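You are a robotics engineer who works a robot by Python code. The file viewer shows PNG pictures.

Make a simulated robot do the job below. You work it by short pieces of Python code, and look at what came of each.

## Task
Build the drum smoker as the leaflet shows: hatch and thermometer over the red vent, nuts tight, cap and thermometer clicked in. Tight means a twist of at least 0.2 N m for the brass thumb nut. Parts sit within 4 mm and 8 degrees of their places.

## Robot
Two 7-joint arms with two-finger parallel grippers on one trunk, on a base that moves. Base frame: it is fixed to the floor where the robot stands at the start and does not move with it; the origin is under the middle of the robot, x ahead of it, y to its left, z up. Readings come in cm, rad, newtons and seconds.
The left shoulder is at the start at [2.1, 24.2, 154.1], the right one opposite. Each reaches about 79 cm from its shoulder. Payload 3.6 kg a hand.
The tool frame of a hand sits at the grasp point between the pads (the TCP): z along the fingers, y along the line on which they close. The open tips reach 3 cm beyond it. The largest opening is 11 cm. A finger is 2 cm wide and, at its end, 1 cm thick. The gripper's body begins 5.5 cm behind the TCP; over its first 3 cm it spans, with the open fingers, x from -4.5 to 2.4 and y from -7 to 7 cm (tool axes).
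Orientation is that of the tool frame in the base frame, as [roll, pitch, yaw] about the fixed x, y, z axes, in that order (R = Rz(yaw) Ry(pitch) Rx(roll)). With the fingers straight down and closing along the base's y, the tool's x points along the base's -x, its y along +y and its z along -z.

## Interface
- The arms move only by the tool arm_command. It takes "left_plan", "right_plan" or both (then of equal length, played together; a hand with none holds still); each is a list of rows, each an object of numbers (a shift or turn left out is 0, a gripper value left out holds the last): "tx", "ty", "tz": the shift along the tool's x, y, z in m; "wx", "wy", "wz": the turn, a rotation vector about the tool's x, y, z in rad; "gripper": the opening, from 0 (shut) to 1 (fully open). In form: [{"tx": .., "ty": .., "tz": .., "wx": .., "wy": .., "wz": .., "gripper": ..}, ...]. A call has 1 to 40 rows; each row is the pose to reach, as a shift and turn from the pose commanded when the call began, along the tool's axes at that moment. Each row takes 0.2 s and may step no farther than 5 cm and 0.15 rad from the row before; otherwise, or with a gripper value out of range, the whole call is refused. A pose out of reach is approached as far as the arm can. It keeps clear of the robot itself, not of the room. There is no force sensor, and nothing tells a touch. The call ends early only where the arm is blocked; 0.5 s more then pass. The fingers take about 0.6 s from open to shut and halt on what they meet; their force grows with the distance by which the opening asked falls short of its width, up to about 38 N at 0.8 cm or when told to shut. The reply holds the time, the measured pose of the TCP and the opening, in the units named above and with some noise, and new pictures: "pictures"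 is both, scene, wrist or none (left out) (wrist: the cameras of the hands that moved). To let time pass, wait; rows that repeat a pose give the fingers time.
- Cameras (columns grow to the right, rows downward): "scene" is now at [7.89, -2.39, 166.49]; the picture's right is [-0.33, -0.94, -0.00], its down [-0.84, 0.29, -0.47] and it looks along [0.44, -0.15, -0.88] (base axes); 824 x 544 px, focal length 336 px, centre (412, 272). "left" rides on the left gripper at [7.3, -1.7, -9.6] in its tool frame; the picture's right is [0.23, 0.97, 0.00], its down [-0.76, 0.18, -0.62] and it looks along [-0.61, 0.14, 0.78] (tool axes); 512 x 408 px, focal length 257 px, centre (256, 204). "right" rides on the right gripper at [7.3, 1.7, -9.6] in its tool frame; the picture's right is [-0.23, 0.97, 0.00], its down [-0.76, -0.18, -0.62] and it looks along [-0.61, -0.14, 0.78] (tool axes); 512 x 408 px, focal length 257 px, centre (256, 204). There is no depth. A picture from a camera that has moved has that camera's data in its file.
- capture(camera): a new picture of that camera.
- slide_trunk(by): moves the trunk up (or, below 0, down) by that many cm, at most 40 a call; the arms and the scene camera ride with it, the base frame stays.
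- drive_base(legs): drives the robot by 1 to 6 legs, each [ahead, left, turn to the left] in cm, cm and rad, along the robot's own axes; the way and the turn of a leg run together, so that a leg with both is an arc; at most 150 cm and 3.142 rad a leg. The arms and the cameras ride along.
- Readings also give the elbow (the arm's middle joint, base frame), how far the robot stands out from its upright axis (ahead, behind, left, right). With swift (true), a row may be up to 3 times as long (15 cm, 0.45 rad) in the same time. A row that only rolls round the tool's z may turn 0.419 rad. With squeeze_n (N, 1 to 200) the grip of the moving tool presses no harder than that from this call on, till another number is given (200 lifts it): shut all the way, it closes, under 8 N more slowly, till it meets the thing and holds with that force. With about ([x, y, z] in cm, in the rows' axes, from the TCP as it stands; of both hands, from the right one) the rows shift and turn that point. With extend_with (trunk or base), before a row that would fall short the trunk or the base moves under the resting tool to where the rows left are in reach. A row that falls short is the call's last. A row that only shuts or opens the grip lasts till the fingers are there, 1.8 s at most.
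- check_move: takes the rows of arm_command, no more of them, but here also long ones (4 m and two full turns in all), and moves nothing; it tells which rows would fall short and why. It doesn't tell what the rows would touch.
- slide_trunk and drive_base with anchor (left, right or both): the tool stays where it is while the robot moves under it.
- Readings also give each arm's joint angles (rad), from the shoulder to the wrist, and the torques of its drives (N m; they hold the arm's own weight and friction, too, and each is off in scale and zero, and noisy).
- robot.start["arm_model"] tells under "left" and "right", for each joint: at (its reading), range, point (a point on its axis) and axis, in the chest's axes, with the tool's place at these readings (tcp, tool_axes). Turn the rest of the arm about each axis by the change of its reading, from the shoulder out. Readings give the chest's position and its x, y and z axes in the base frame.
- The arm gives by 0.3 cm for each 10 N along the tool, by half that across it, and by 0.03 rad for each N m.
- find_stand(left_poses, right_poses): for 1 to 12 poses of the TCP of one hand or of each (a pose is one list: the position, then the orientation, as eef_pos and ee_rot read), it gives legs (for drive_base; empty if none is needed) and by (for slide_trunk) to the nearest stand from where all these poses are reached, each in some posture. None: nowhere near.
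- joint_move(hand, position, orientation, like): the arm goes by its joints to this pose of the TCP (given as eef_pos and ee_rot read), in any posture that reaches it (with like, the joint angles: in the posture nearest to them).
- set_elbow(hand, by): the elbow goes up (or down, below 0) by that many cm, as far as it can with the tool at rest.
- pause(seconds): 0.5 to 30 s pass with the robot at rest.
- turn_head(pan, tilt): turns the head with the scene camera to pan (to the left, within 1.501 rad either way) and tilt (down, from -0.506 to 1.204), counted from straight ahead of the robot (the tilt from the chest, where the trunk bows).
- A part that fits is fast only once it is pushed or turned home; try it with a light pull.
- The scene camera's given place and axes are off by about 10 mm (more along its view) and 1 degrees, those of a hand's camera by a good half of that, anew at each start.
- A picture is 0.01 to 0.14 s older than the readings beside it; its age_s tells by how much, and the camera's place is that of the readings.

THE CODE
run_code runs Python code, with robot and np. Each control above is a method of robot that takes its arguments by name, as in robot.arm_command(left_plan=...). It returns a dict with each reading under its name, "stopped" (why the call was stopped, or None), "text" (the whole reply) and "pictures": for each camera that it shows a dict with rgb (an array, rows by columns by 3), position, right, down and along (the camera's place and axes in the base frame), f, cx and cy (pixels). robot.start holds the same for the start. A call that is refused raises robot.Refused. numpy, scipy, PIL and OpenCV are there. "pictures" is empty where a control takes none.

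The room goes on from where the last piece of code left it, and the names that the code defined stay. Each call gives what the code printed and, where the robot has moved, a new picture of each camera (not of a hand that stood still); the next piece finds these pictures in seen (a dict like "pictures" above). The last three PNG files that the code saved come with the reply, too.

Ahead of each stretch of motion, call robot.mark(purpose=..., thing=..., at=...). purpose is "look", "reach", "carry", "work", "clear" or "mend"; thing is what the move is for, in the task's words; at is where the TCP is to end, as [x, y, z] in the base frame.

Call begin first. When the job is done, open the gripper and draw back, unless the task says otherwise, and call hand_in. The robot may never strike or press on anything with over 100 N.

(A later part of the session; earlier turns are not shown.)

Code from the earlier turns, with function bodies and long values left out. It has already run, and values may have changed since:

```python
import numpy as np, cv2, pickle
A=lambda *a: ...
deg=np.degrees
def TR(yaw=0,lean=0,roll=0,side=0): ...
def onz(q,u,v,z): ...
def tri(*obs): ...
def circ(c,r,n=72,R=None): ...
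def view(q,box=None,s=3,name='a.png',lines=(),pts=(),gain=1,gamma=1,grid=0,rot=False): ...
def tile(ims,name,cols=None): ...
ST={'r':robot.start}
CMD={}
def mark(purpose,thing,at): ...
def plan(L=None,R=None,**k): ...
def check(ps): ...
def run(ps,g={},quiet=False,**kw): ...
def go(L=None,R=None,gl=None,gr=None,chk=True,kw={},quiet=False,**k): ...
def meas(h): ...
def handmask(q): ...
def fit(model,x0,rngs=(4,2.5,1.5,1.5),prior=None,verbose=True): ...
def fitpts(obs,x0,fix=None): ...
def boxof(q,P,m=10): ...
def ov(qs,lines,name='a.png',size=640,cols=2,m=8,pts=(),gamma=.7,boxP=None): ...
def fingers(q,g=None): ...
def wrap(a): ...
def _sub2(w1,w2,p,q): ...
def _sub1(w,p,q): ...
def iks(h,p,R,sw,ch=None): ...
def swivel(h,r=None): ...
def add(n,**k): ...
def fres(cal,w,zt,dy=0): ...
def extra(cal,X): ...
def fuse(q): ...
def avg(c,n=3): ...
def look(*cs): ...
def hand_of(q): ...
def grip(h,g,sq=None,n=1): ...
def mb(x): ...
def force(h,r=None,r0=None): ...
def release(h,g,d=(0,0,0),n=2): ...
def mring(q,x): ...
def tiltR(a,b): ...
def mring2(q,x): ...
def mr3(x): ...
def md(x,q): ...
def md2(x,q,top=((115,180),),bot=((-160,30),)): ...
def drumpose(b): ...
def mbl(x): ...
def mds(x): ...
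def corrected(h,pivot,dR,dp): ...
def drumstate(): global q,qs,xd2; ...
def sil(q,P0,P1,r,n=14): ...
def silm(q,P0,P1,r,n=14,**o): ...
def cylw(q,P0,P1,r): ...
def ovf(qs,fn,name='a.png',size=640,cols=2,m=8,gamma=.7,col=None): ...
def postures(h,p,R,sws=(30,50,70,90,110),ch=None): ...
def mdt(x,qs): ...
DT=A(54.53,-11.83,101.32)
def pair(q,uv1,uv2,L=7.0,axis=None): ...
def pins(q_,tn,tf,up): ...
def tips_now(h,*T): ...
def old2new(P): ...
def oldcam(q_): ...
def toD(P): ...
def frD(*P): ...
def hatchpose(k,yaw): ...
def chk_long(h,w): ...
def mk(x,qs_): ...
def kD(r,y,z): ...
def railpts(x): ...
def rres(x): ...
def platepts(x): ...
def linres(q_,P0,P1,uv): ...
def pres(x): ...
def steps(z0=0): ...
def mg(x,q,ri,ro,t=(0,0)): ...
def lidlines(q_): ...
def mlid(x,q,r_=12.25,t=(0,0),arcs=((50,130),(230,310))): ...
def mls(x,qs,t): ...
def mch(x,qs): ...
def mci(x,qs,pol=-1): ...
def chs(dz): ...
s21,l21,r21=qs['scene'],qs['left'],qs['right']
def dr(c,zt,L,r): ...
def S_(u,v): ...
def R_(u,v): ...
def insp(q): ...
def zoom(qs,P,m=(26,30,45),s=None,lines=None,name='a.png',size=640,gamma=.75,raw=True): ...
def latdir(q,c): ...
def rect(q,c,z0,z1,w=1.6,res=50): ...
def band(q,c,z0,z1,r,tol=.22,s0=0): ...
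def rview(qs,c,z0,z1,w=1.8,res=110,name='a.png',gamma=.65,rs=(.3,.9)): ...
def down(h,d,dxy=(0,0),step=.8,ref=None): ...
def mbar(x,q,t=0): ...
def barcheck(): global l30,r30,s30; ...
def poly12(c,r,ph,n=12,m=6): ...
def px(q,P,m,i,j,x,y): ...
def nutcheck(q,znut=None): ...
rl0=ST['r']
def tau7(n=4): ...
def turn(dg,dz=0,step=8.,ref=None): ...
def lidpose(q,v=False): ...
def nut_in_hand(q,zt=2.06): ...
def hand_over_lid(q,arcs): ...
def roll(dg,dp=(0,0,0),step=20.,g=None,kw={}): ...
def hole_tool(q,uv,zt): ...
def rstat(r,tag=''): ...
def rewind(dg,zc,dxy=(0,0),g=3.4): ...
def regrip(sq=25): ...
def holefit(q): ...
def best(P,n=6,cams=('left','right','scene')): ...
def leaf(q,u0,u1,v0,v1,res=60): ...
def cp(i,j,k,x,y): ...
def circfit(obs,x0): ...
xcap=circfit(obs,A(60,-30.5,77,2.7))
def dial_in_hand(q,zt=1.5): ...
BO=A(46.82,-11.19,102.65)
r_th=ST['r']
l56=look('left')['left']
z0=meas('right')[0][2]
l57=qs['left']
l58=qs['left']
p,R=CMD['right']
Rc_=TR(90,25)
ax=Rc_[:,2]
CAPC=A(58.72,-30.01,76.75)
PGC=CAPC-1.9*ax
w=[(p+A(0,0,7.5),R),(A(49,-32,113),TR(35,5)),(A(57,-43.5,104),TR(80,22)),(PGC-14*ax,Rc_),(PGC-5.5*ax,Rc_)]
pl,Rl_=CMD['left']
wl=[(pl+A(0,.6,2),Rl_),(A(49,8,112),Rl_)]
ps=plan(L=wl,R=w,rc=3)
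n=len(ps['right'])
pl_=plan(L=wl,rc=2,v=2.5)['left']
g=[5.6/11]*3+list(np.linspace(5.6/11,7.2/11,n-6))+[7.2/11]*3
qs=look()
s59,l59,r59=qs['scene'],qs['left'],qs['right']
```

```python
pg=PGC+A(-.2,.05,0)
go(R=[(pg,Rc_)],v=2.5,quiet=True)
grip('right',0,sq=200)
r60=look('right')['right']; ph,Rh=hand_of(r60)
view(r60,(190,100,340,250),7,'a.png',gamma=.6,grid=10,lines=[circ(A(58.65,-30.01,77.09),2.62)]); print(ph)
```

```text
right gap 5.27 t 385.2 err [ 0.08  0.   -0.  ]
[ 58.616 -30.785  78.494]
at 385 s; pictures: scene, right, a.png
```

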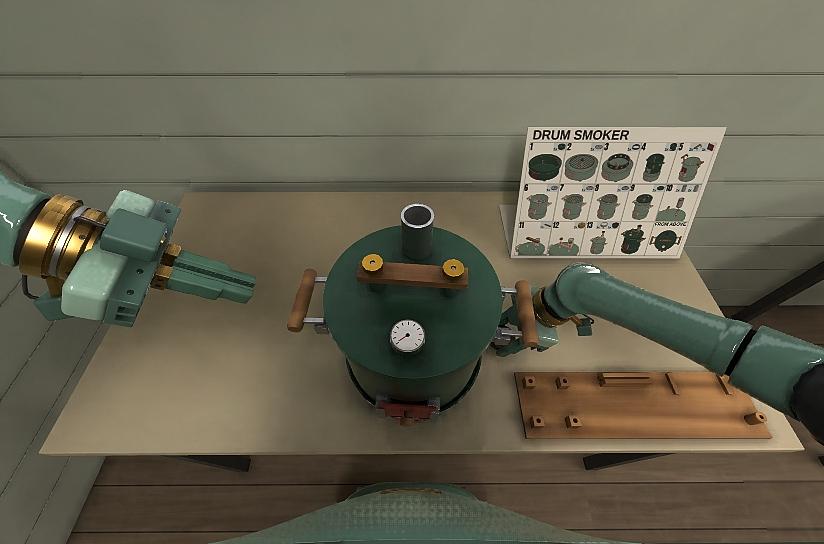

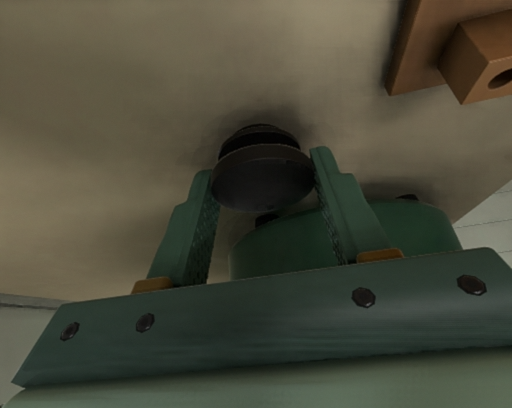

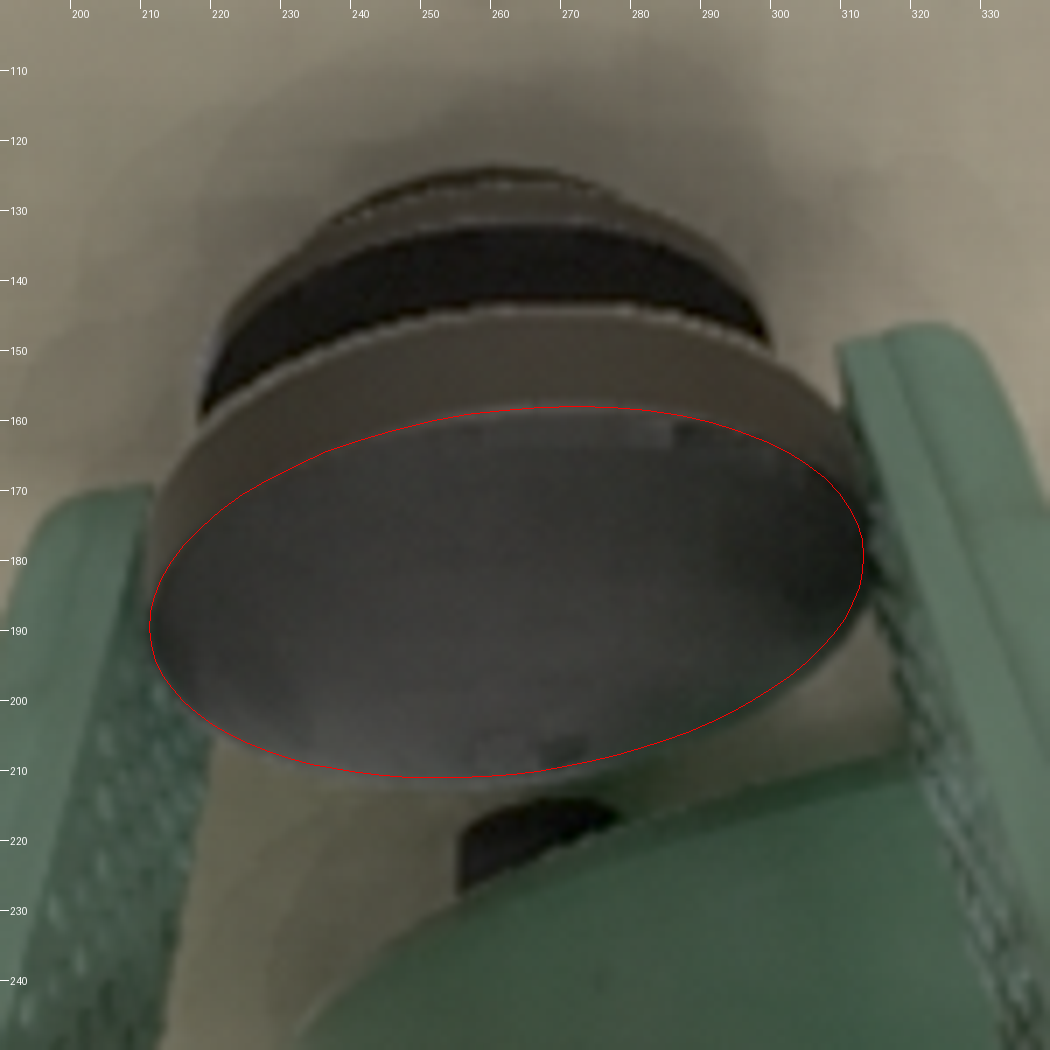

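```python
OFFK=Rh.T@(A(58.65,-30.0,77.1)-ph); print(OFFK)
xch=fit(lambda x:mch(np.r_[x,108.75,2.2,1.8],[s59]),A(61.7,-12.4),rngs=(3,1.5,1))
print(band(l59,A(*xch,0),103,108,2.2,tol=.4),latdir(l59,A(*xch,0)))
CT=A(xch[0]-.12,xch[1],108.75)
tg=CT+A(-.12,0,4.05)-Rc_@OFFK; print(tg)
mark('carry','cap',tg-A(0,0,1.8))
p,R=CMD['right']
w=[(p+A(0,-.3,2),R),(p+A(0,0,1.5)-14*ax,R),(A(59,-42,105),R),(A(60.5,-35,117.5),R),(tg+A(0,0,3.3),R),(tg,R)]
go(R=w,rc=3.5)
qs=look(); s61,l61,r61=qs['scene'],qs['left'],qs['right']
rview([s61,l61,r61],CT,105,115,rs=(1.8,2.2),w=3.2,res=80)
```

```text
[-0.117 -0.04   1.596]
[ 61.805 -12.428] sd [0.008 0.006] | [(90, 0.09), (90, 0.05)]
(np.float64(0.128), np.float64(2.157)) [-0.903 -0.43   0.   ]
[ 61.525 -13.208 114.197]
t 389.6 stopped None
right [ 61.59 -13.23 114.26] z [-0.001  0.421 -0.907] y [-1.     0.001  0.001] gap 5.27 err [ 0.06 -0.03  0.06] [-0.08  0.08 -0.03]
   q [1.463, 0.456, -1.253, 1.749, 2.1, -1.702, 0.209] tau [14.71, 0.35, 7.74, 1.26, 0.26, 0.29, -0.02] elbow [ 50. -47. 124.]
at 390 s; pictures: scene, right, a.png
```

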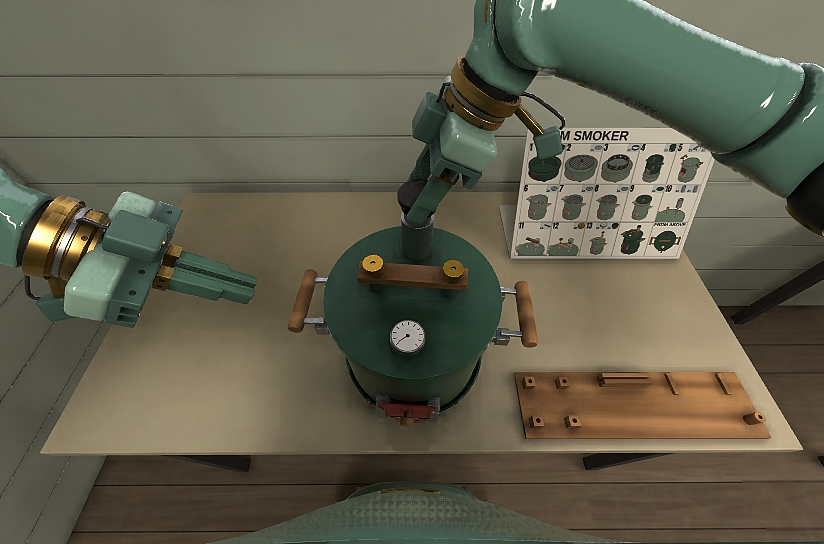

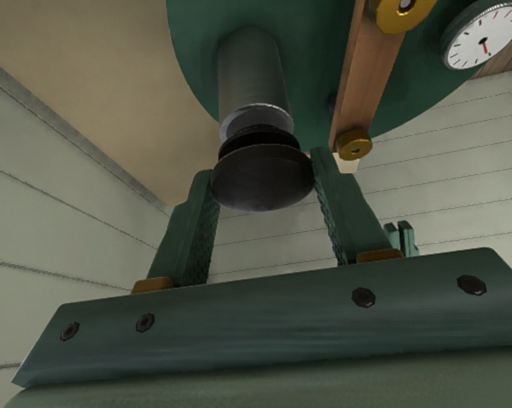

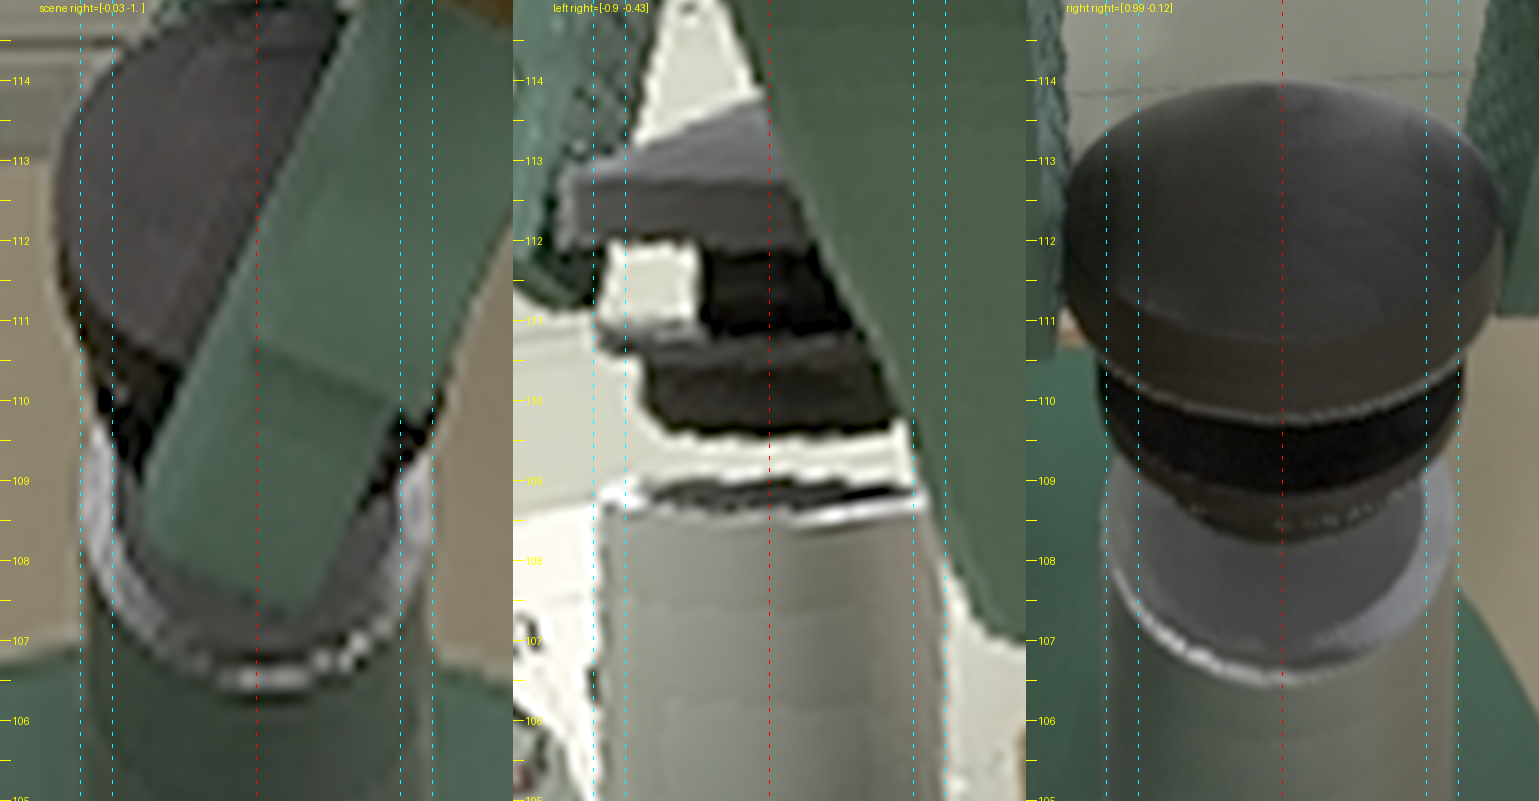

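```python
mark('work','cap',CMD['right'][0]-A(0,0,1.9))
r_cap=ST['r']; z00=meas('right')[0][2]
f,e=down('right',1.35,(-.1,.03),step=.45,ref=r_cap)
if f[2]<8: f,e=down('right',.65,step=.22,ref=r_cap)
print('travel',z00-meas('right')[0][2])
qs=look(); s62,l62,r62=qs['scene'],qs['left'],qs['right']
rview([l61,l62,r62],CT,105,115,rs=(1.8,2.2),w=3.2,res=80)
```

```text
z 112.85 err [ 0.28  0.02 -0.02] F [-1.2 -1.4  0.4] M [ 0.21 -0.07 -0.06] gap 5.27 None
z 112.2 err [0.24 0.05 0.26] F [2.9 0.5 8.4] M [-0.17  0.35  0.17] gap 5.27 None
travel 1.8000000000000114
at 391 s; pictures: scene, right, a.png
```

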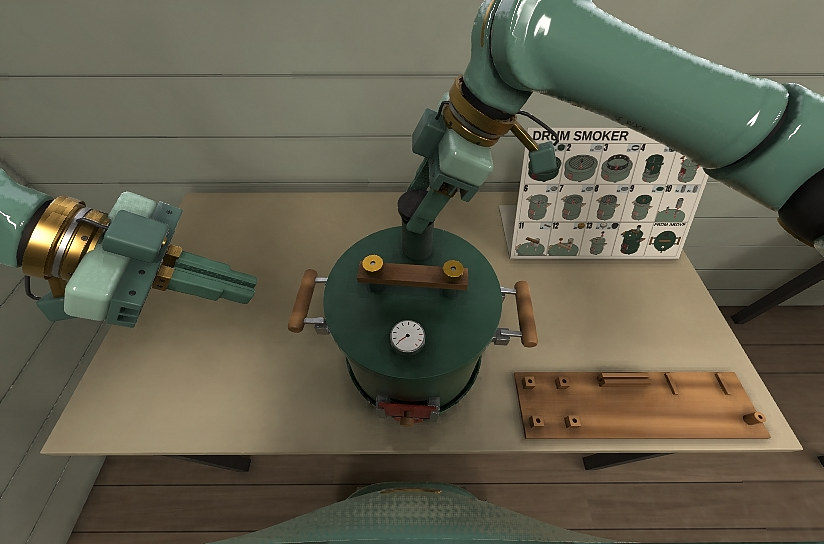

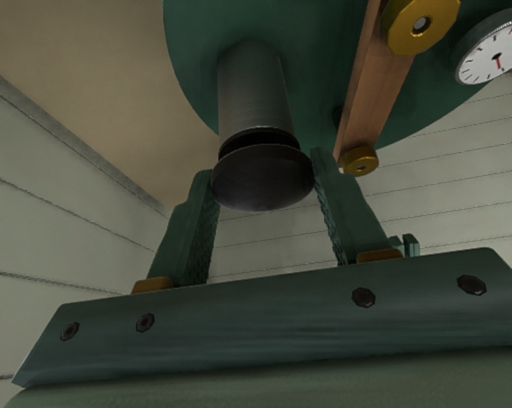

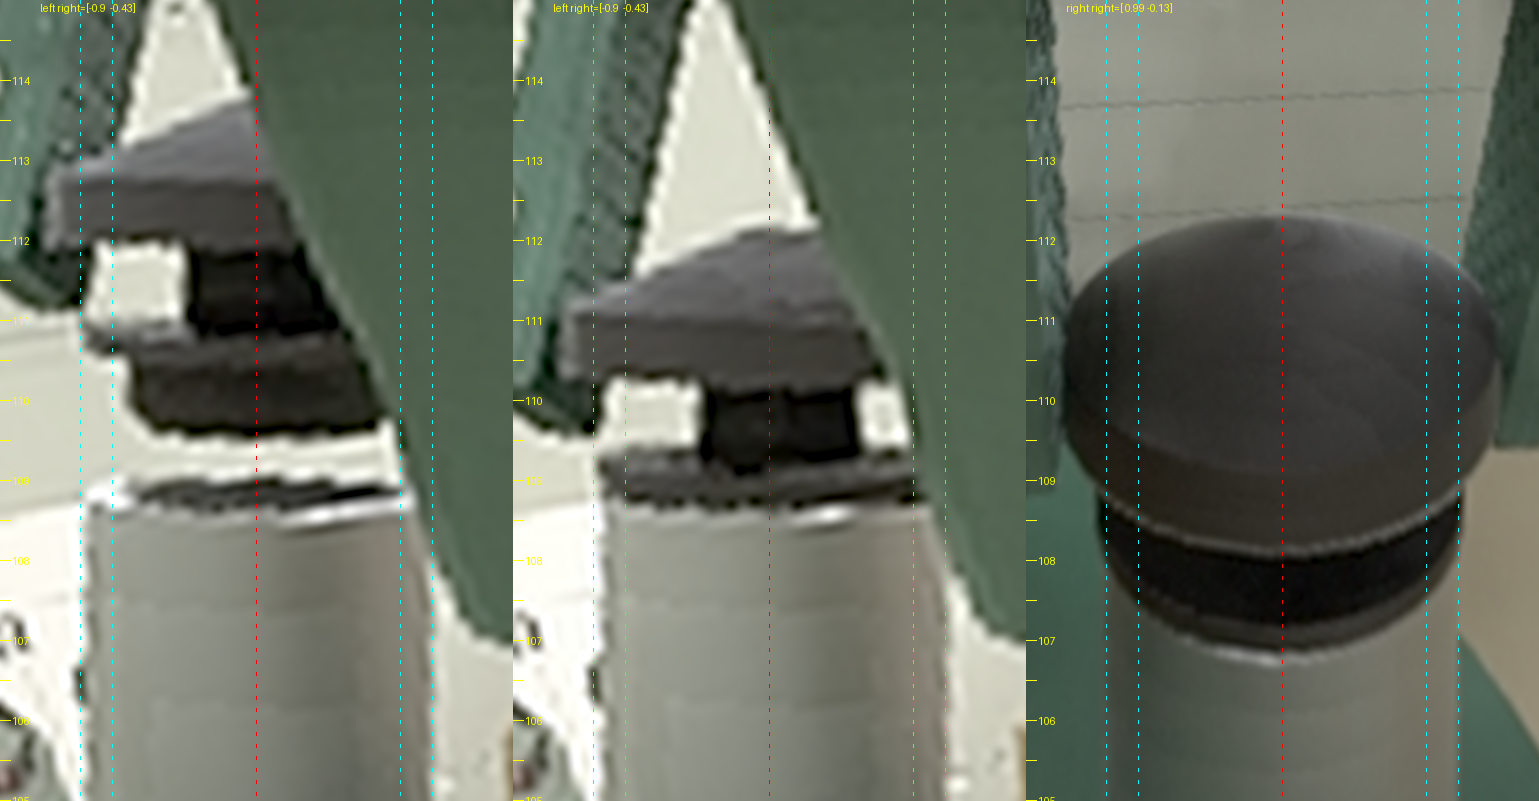

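```python
f,e=down('right',.4,step=.2,ref=r_cap); print('travel',z00-meas('right')[0][2])
qs=look(); s63,l63,r63=qs['scene'],qs['left'],qs['right']
rview([l62,l63,r62,r63],CT,106,113,rs=(2.2,),w=2.9,res=75); print(lidpose(s61)[1],lidpose(s63)[1])
```

```text
z 111.8 err [0.08 0.09 0.56] F [ 2.8  2.3 14.6] M [0.02 0.35 0.1 ] gap 5.27 None
travel 1.9000000000000057
[ 54.66 -11.81] [ 54.66 -11.77]
at 392 s; pictures: scene, a.png
```

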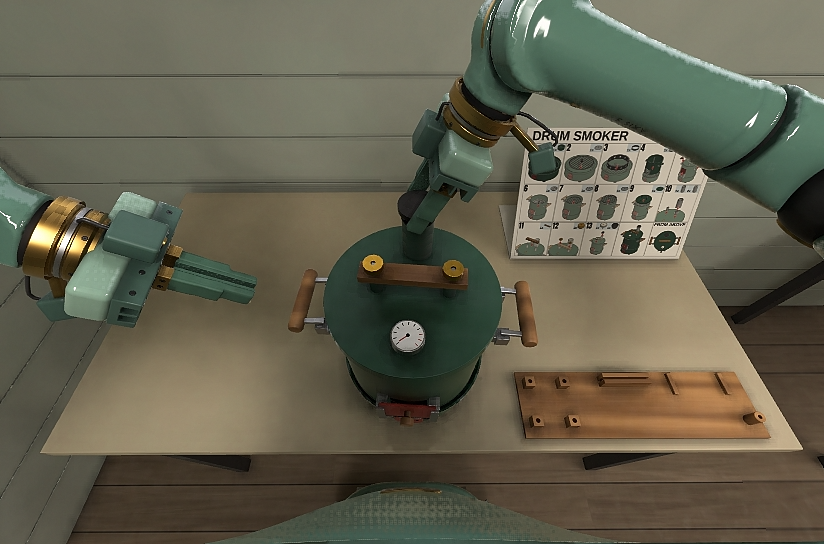

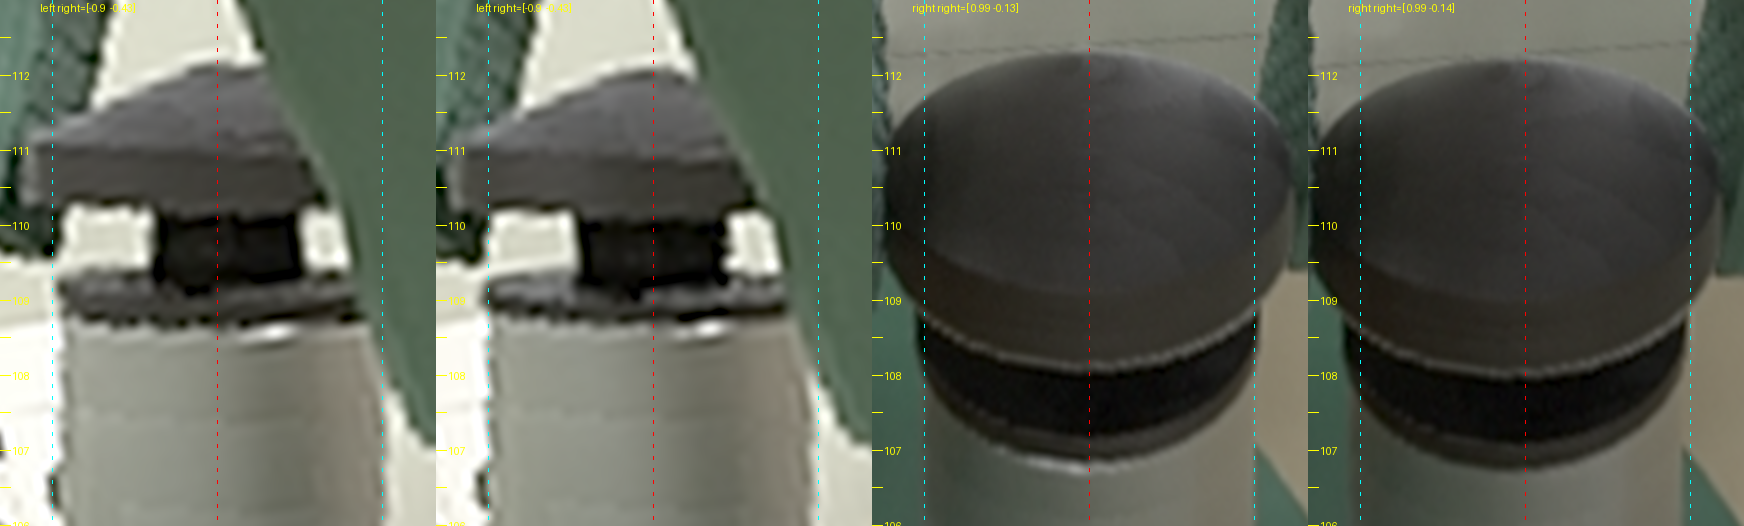

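```python
p,R=CMD['right']
run({'right':[(p+A(0,0,.5),R),(p+A(0,0,.95),R)]},{},quiet=True)
print(force('right',r0=r_cap),meas('right')[0],meas('right')[0]-CMD['right'][0])
qs=look(); s64,l64,r64=qs['scene'],qs['left'],qs['right']
rview([l63,l64,r63,r64],CT,99,113,rs=(2.2,),w=2.9,res=70)
```

```text
(array([ 0.9,  0.2, -1.8]), array([0.39, 0.09, 0.09])) [ 61.496 -13.112 112.72 ] [ 0.071  0.067 -0.027]
at 393 s; pictures: scene, a.png
```

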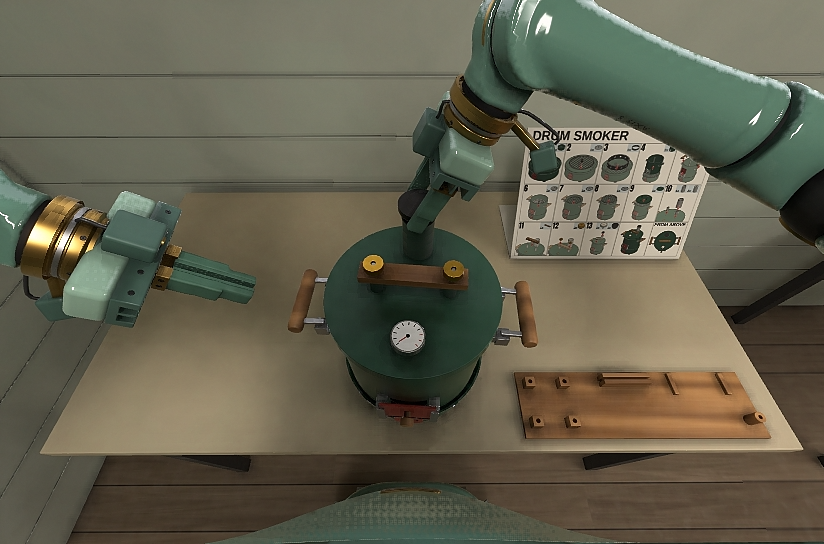

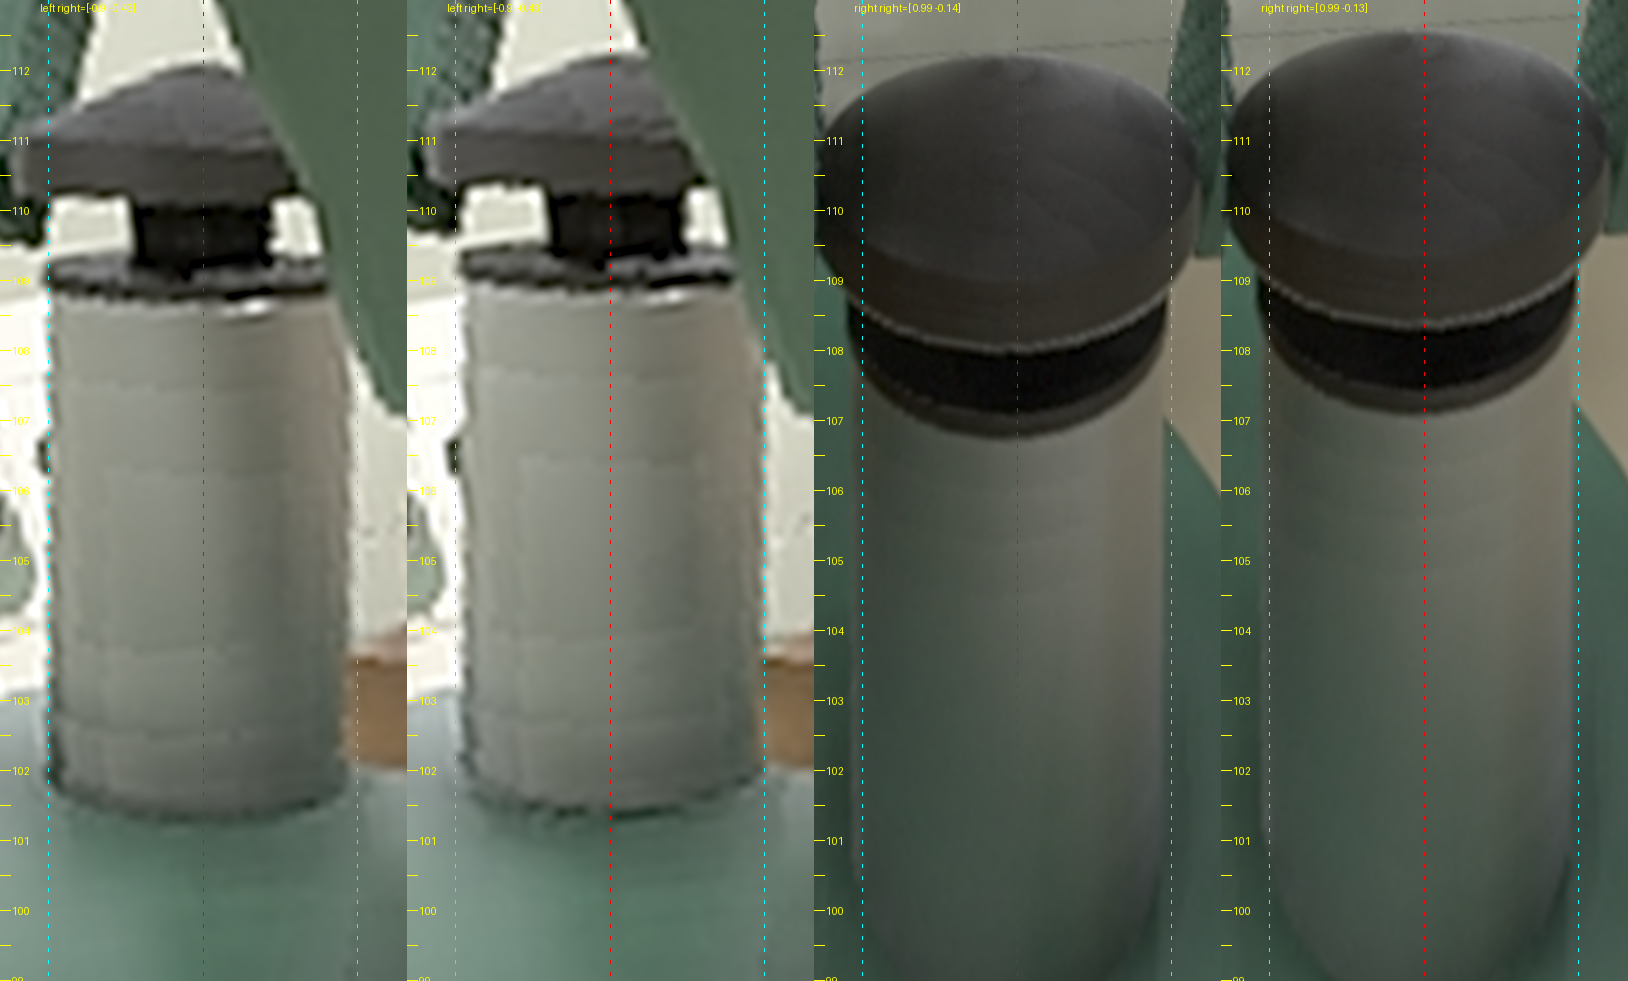

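```python
f,e=down('right',.5,step=.25,ref=r_cap)
p,R=CMD['right']
fin=A(54,-40,122)
mark('clear','cap',fin)
release('right',7.2/11,(0,0,.15),n=1)
p,R=CMD['right']; pl,Rl_=CMD['left']
go(R=[(p-6*ax,R),(fin,R)],L=[(A(49,13,114),Rl_)],gl=1.0,gr=1.0,rc=3,kw=dict(squeeze_n=200))
qs=look(); s65,l65,r65=qs['scene'],qs['left'],qs['right']
view(s65,(275,180,555,445),4.2,'a.png',gamma=.75);
view(l65,(170,40,380,220),5.5,'b.png',gamma=.8,rot=True);
```

```text
z 112.25 err [0.02 0.01 0.17] F [-0.2  0.8  3.5] M [0.22 0.05 0.02] gap 5.27 None
t 396.8 stopped None
left [ 49.05  12.86 113.99] z [ 0.067 -0.765 -0.641] y [ 0.996  0.088 -0.001] gap 11.02 err [ 0.05 -0.14 -0.01] [-0.14  0.05  0.04]
   q [0.108, 1.15, 0.112, 2.276, 2.431, -1.587, -0.326] tau [6.3, 9.65, 5.94, 2.3, 0.55, 0.62, 0.05] elbow [ 24.  41. 117.]
right [ 54.22 -39.97 122.07] z [-0.001  0.425 -0.905] y [-1.     0.002  0.002] gap 11.01 err [0.22 0.03 0.07] [ 0.15  0.13 -0.12]
   q [1.546, 1.276, -1.091, 2.026, 2.676, -1.967, -0.089] tau [8.98, 0.75, 6.39, -0.61, 0.22, 0.21, 0.01] elbow [ 33. -65. 129.]
at 397 s; pictures: scene, right, left, a.png, b.png
```

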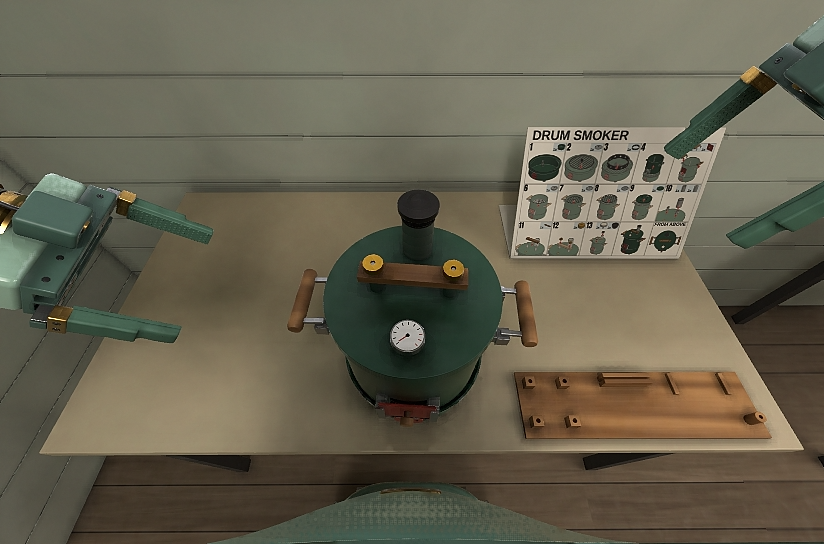

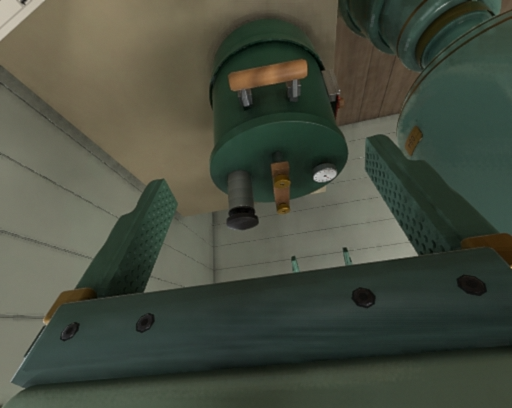

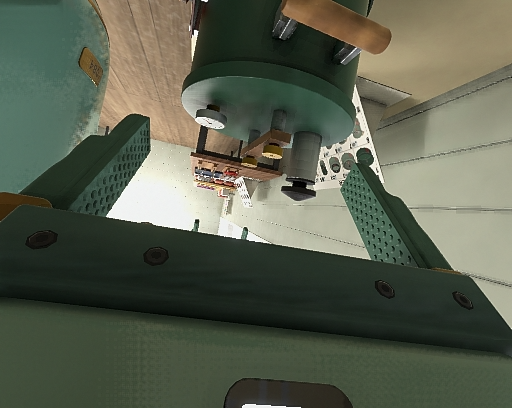

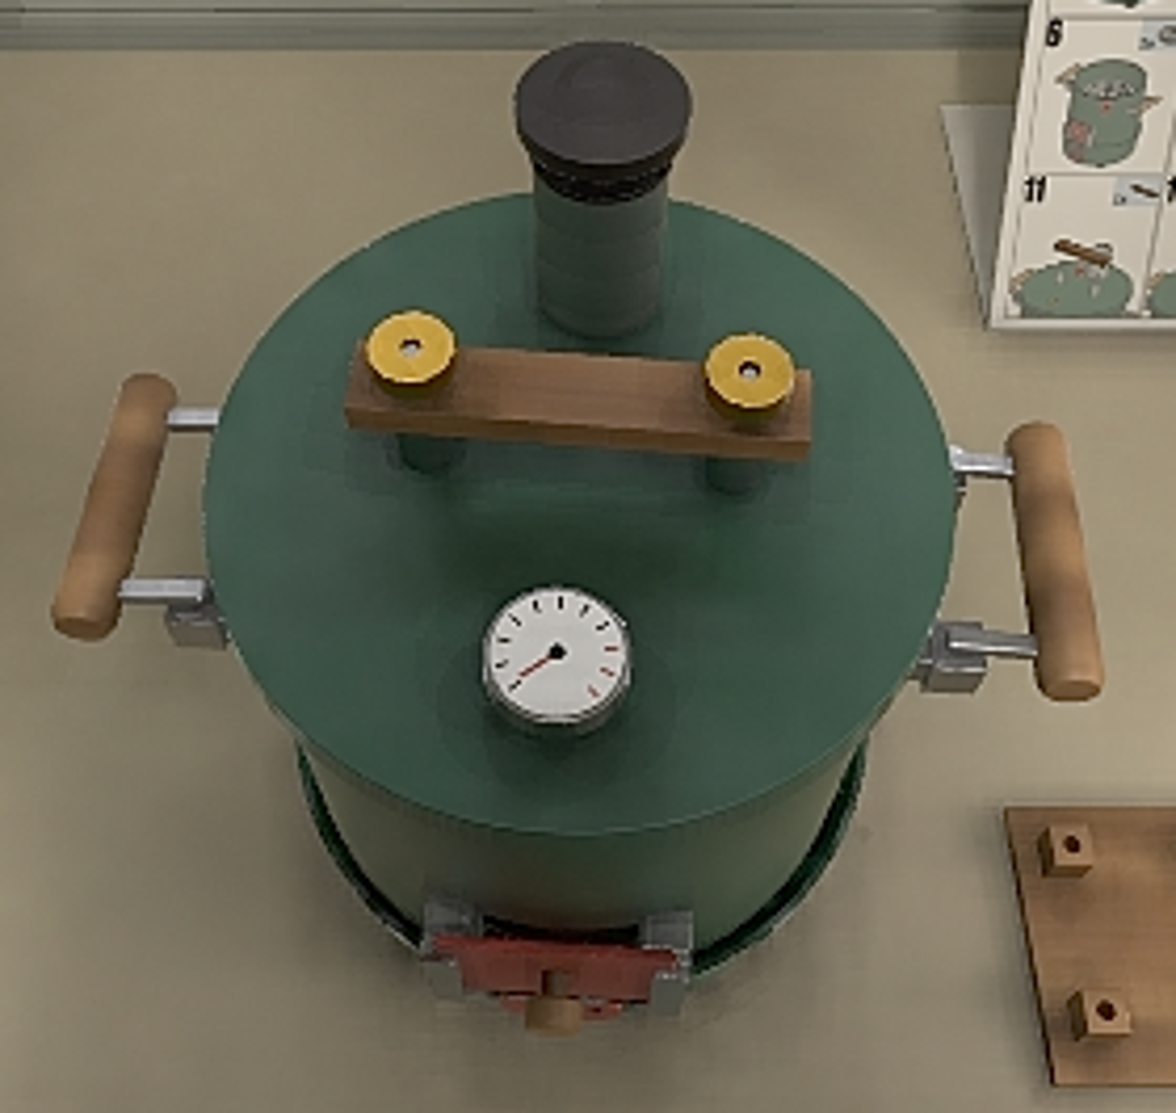

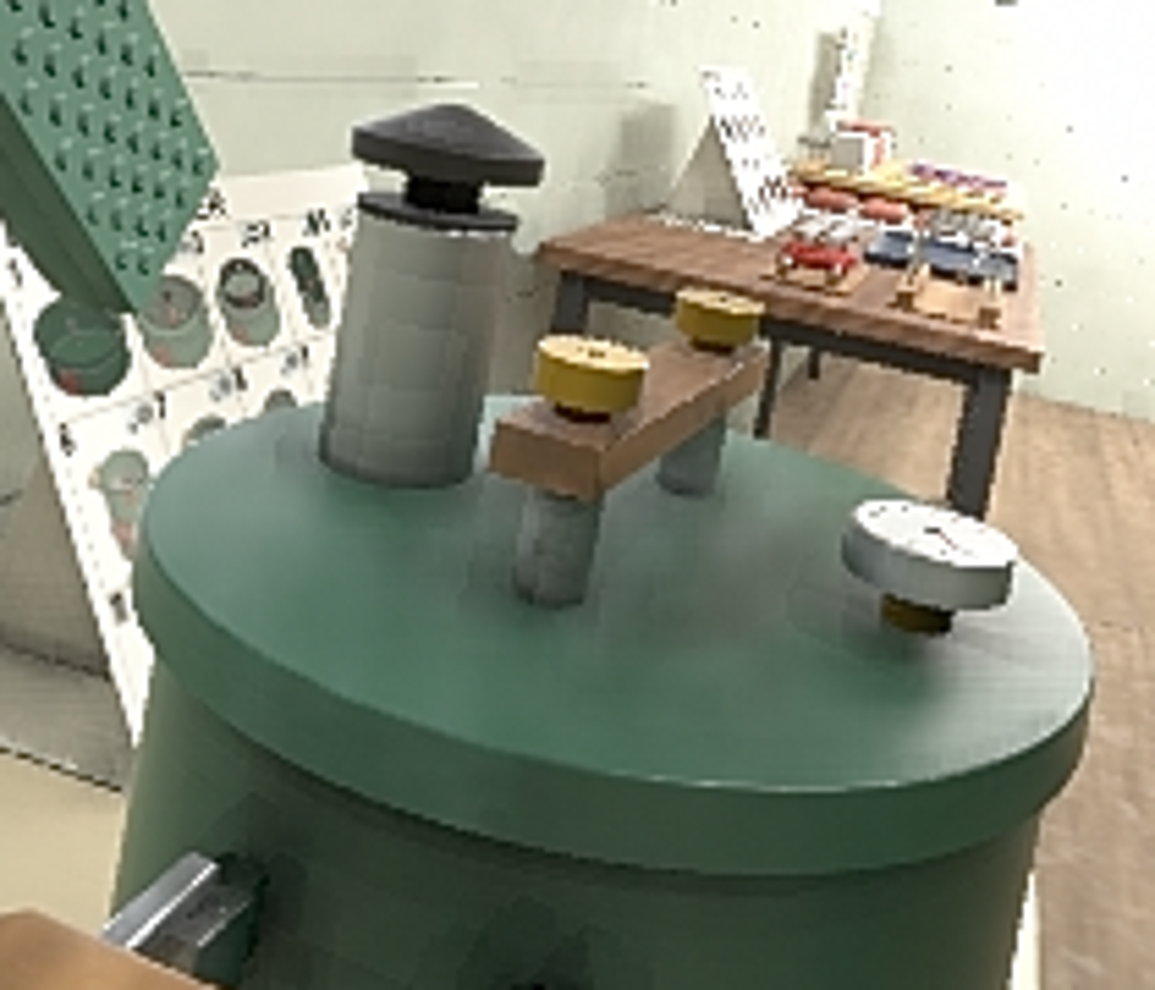

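```python
c=fit(lambda x:mls(np.r_[x,101.75,12.2],s65,(0,0)),A(54.6,-11.8),rngs=(2.5,1.5,1),verbose=False)
def S2(x,y): return (s65,275+x/4.2,180+y/4.2)
def L2(x,y): return (l65,380-x/5.5,220-y/5.5)
nL=tri(S2(411,346),L2(595,352))[0]; nR=tri(S2(750,371),L2(721,300))[0]; dl=tri(S2(557,652),L2(933,530))[0]
print('lid centre',c.round(2),'drum',DT[:2]); print('nuts',nL.round(2),nR.round(2),'bar yaw',-deg(np.arctan2(*(nL-nR)[[0,1]])).round(1)); print('dial',dl.round(2),'bearing',deg(np.arctan2(*(c-dl[:2])[[1,0]])).round(1))
kn=onz(*S2(553,1012),87); print('hatch knob bearing',deg(np.arctan2(*(c-kn[:2])[[1,0]])).round(1))
rview([l59,l65,r65],CT,100,113,rs=(2.2,),w=3,res=60,name='b.png')
tile([view(q,(335,345,495,435),5,None,gamma=.7) for q in (s21,s65)],'a.png',2)
```

```text
lid centre [ 54.67 -11.84] drum [ 54.53 -11.83]
nuts [ 55.    -6.84 107.51] [ 54.13 -16.76 107.47] bar yaw -5.0
dial [ 46.85 -11.13 104.08] bearing -5.2
hatch knob bearing -4.2
at 397 s; pictures: b.png, a.png
```

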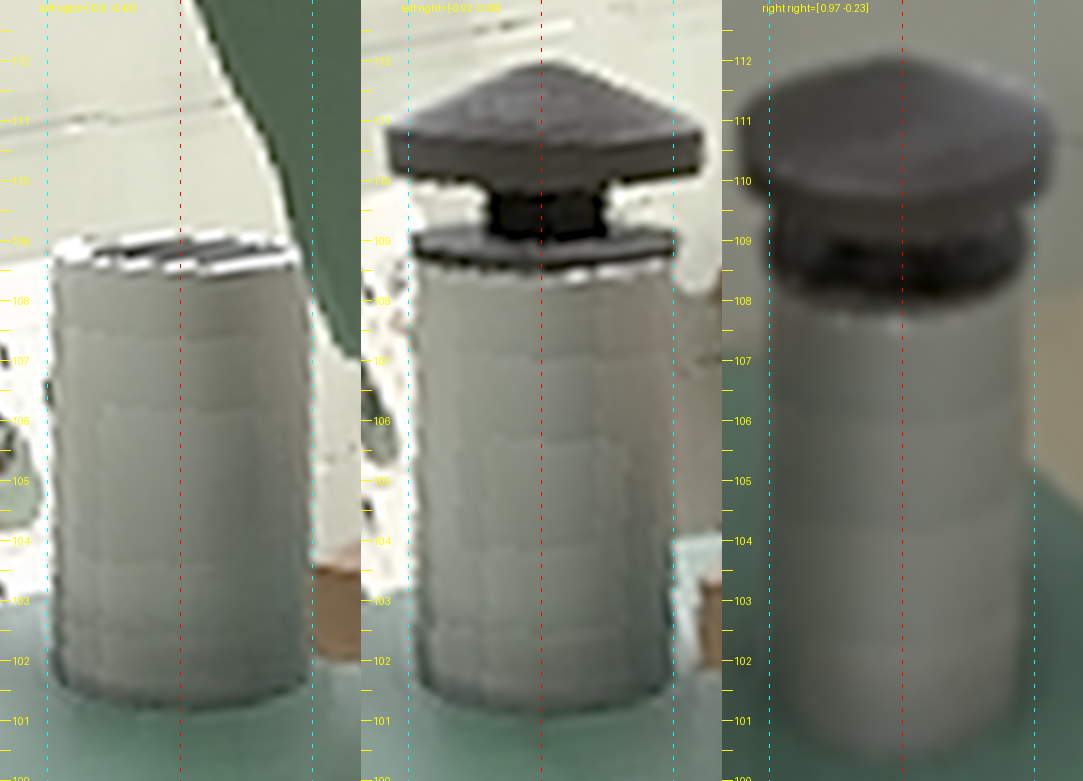

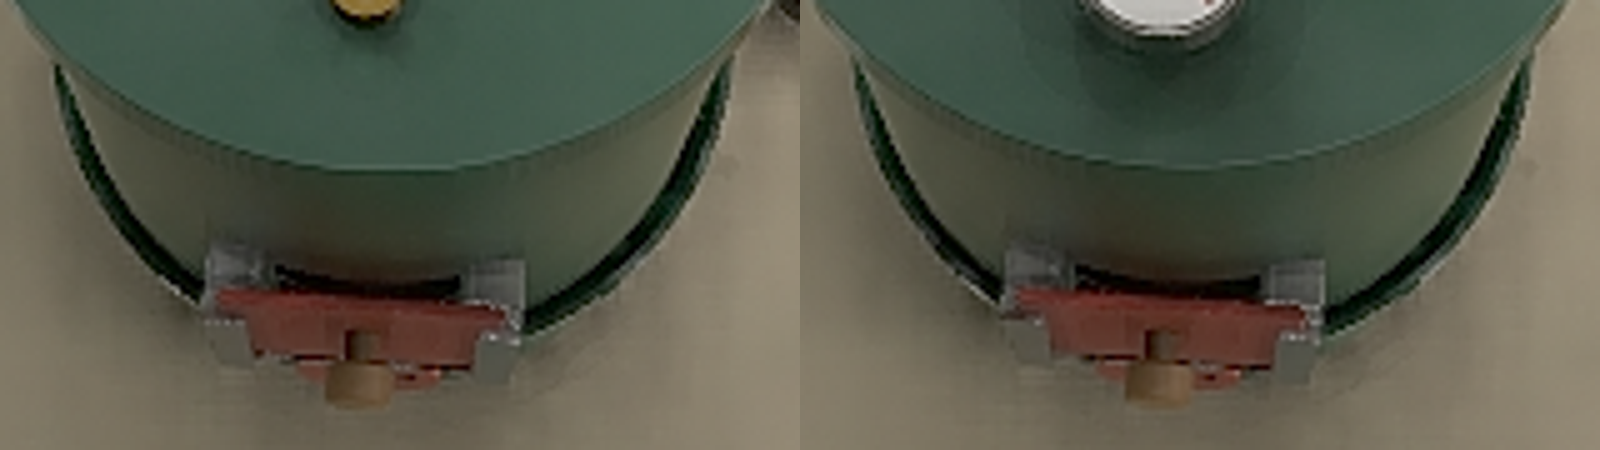

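Request:
hand_in()

```text
Handed in.
```

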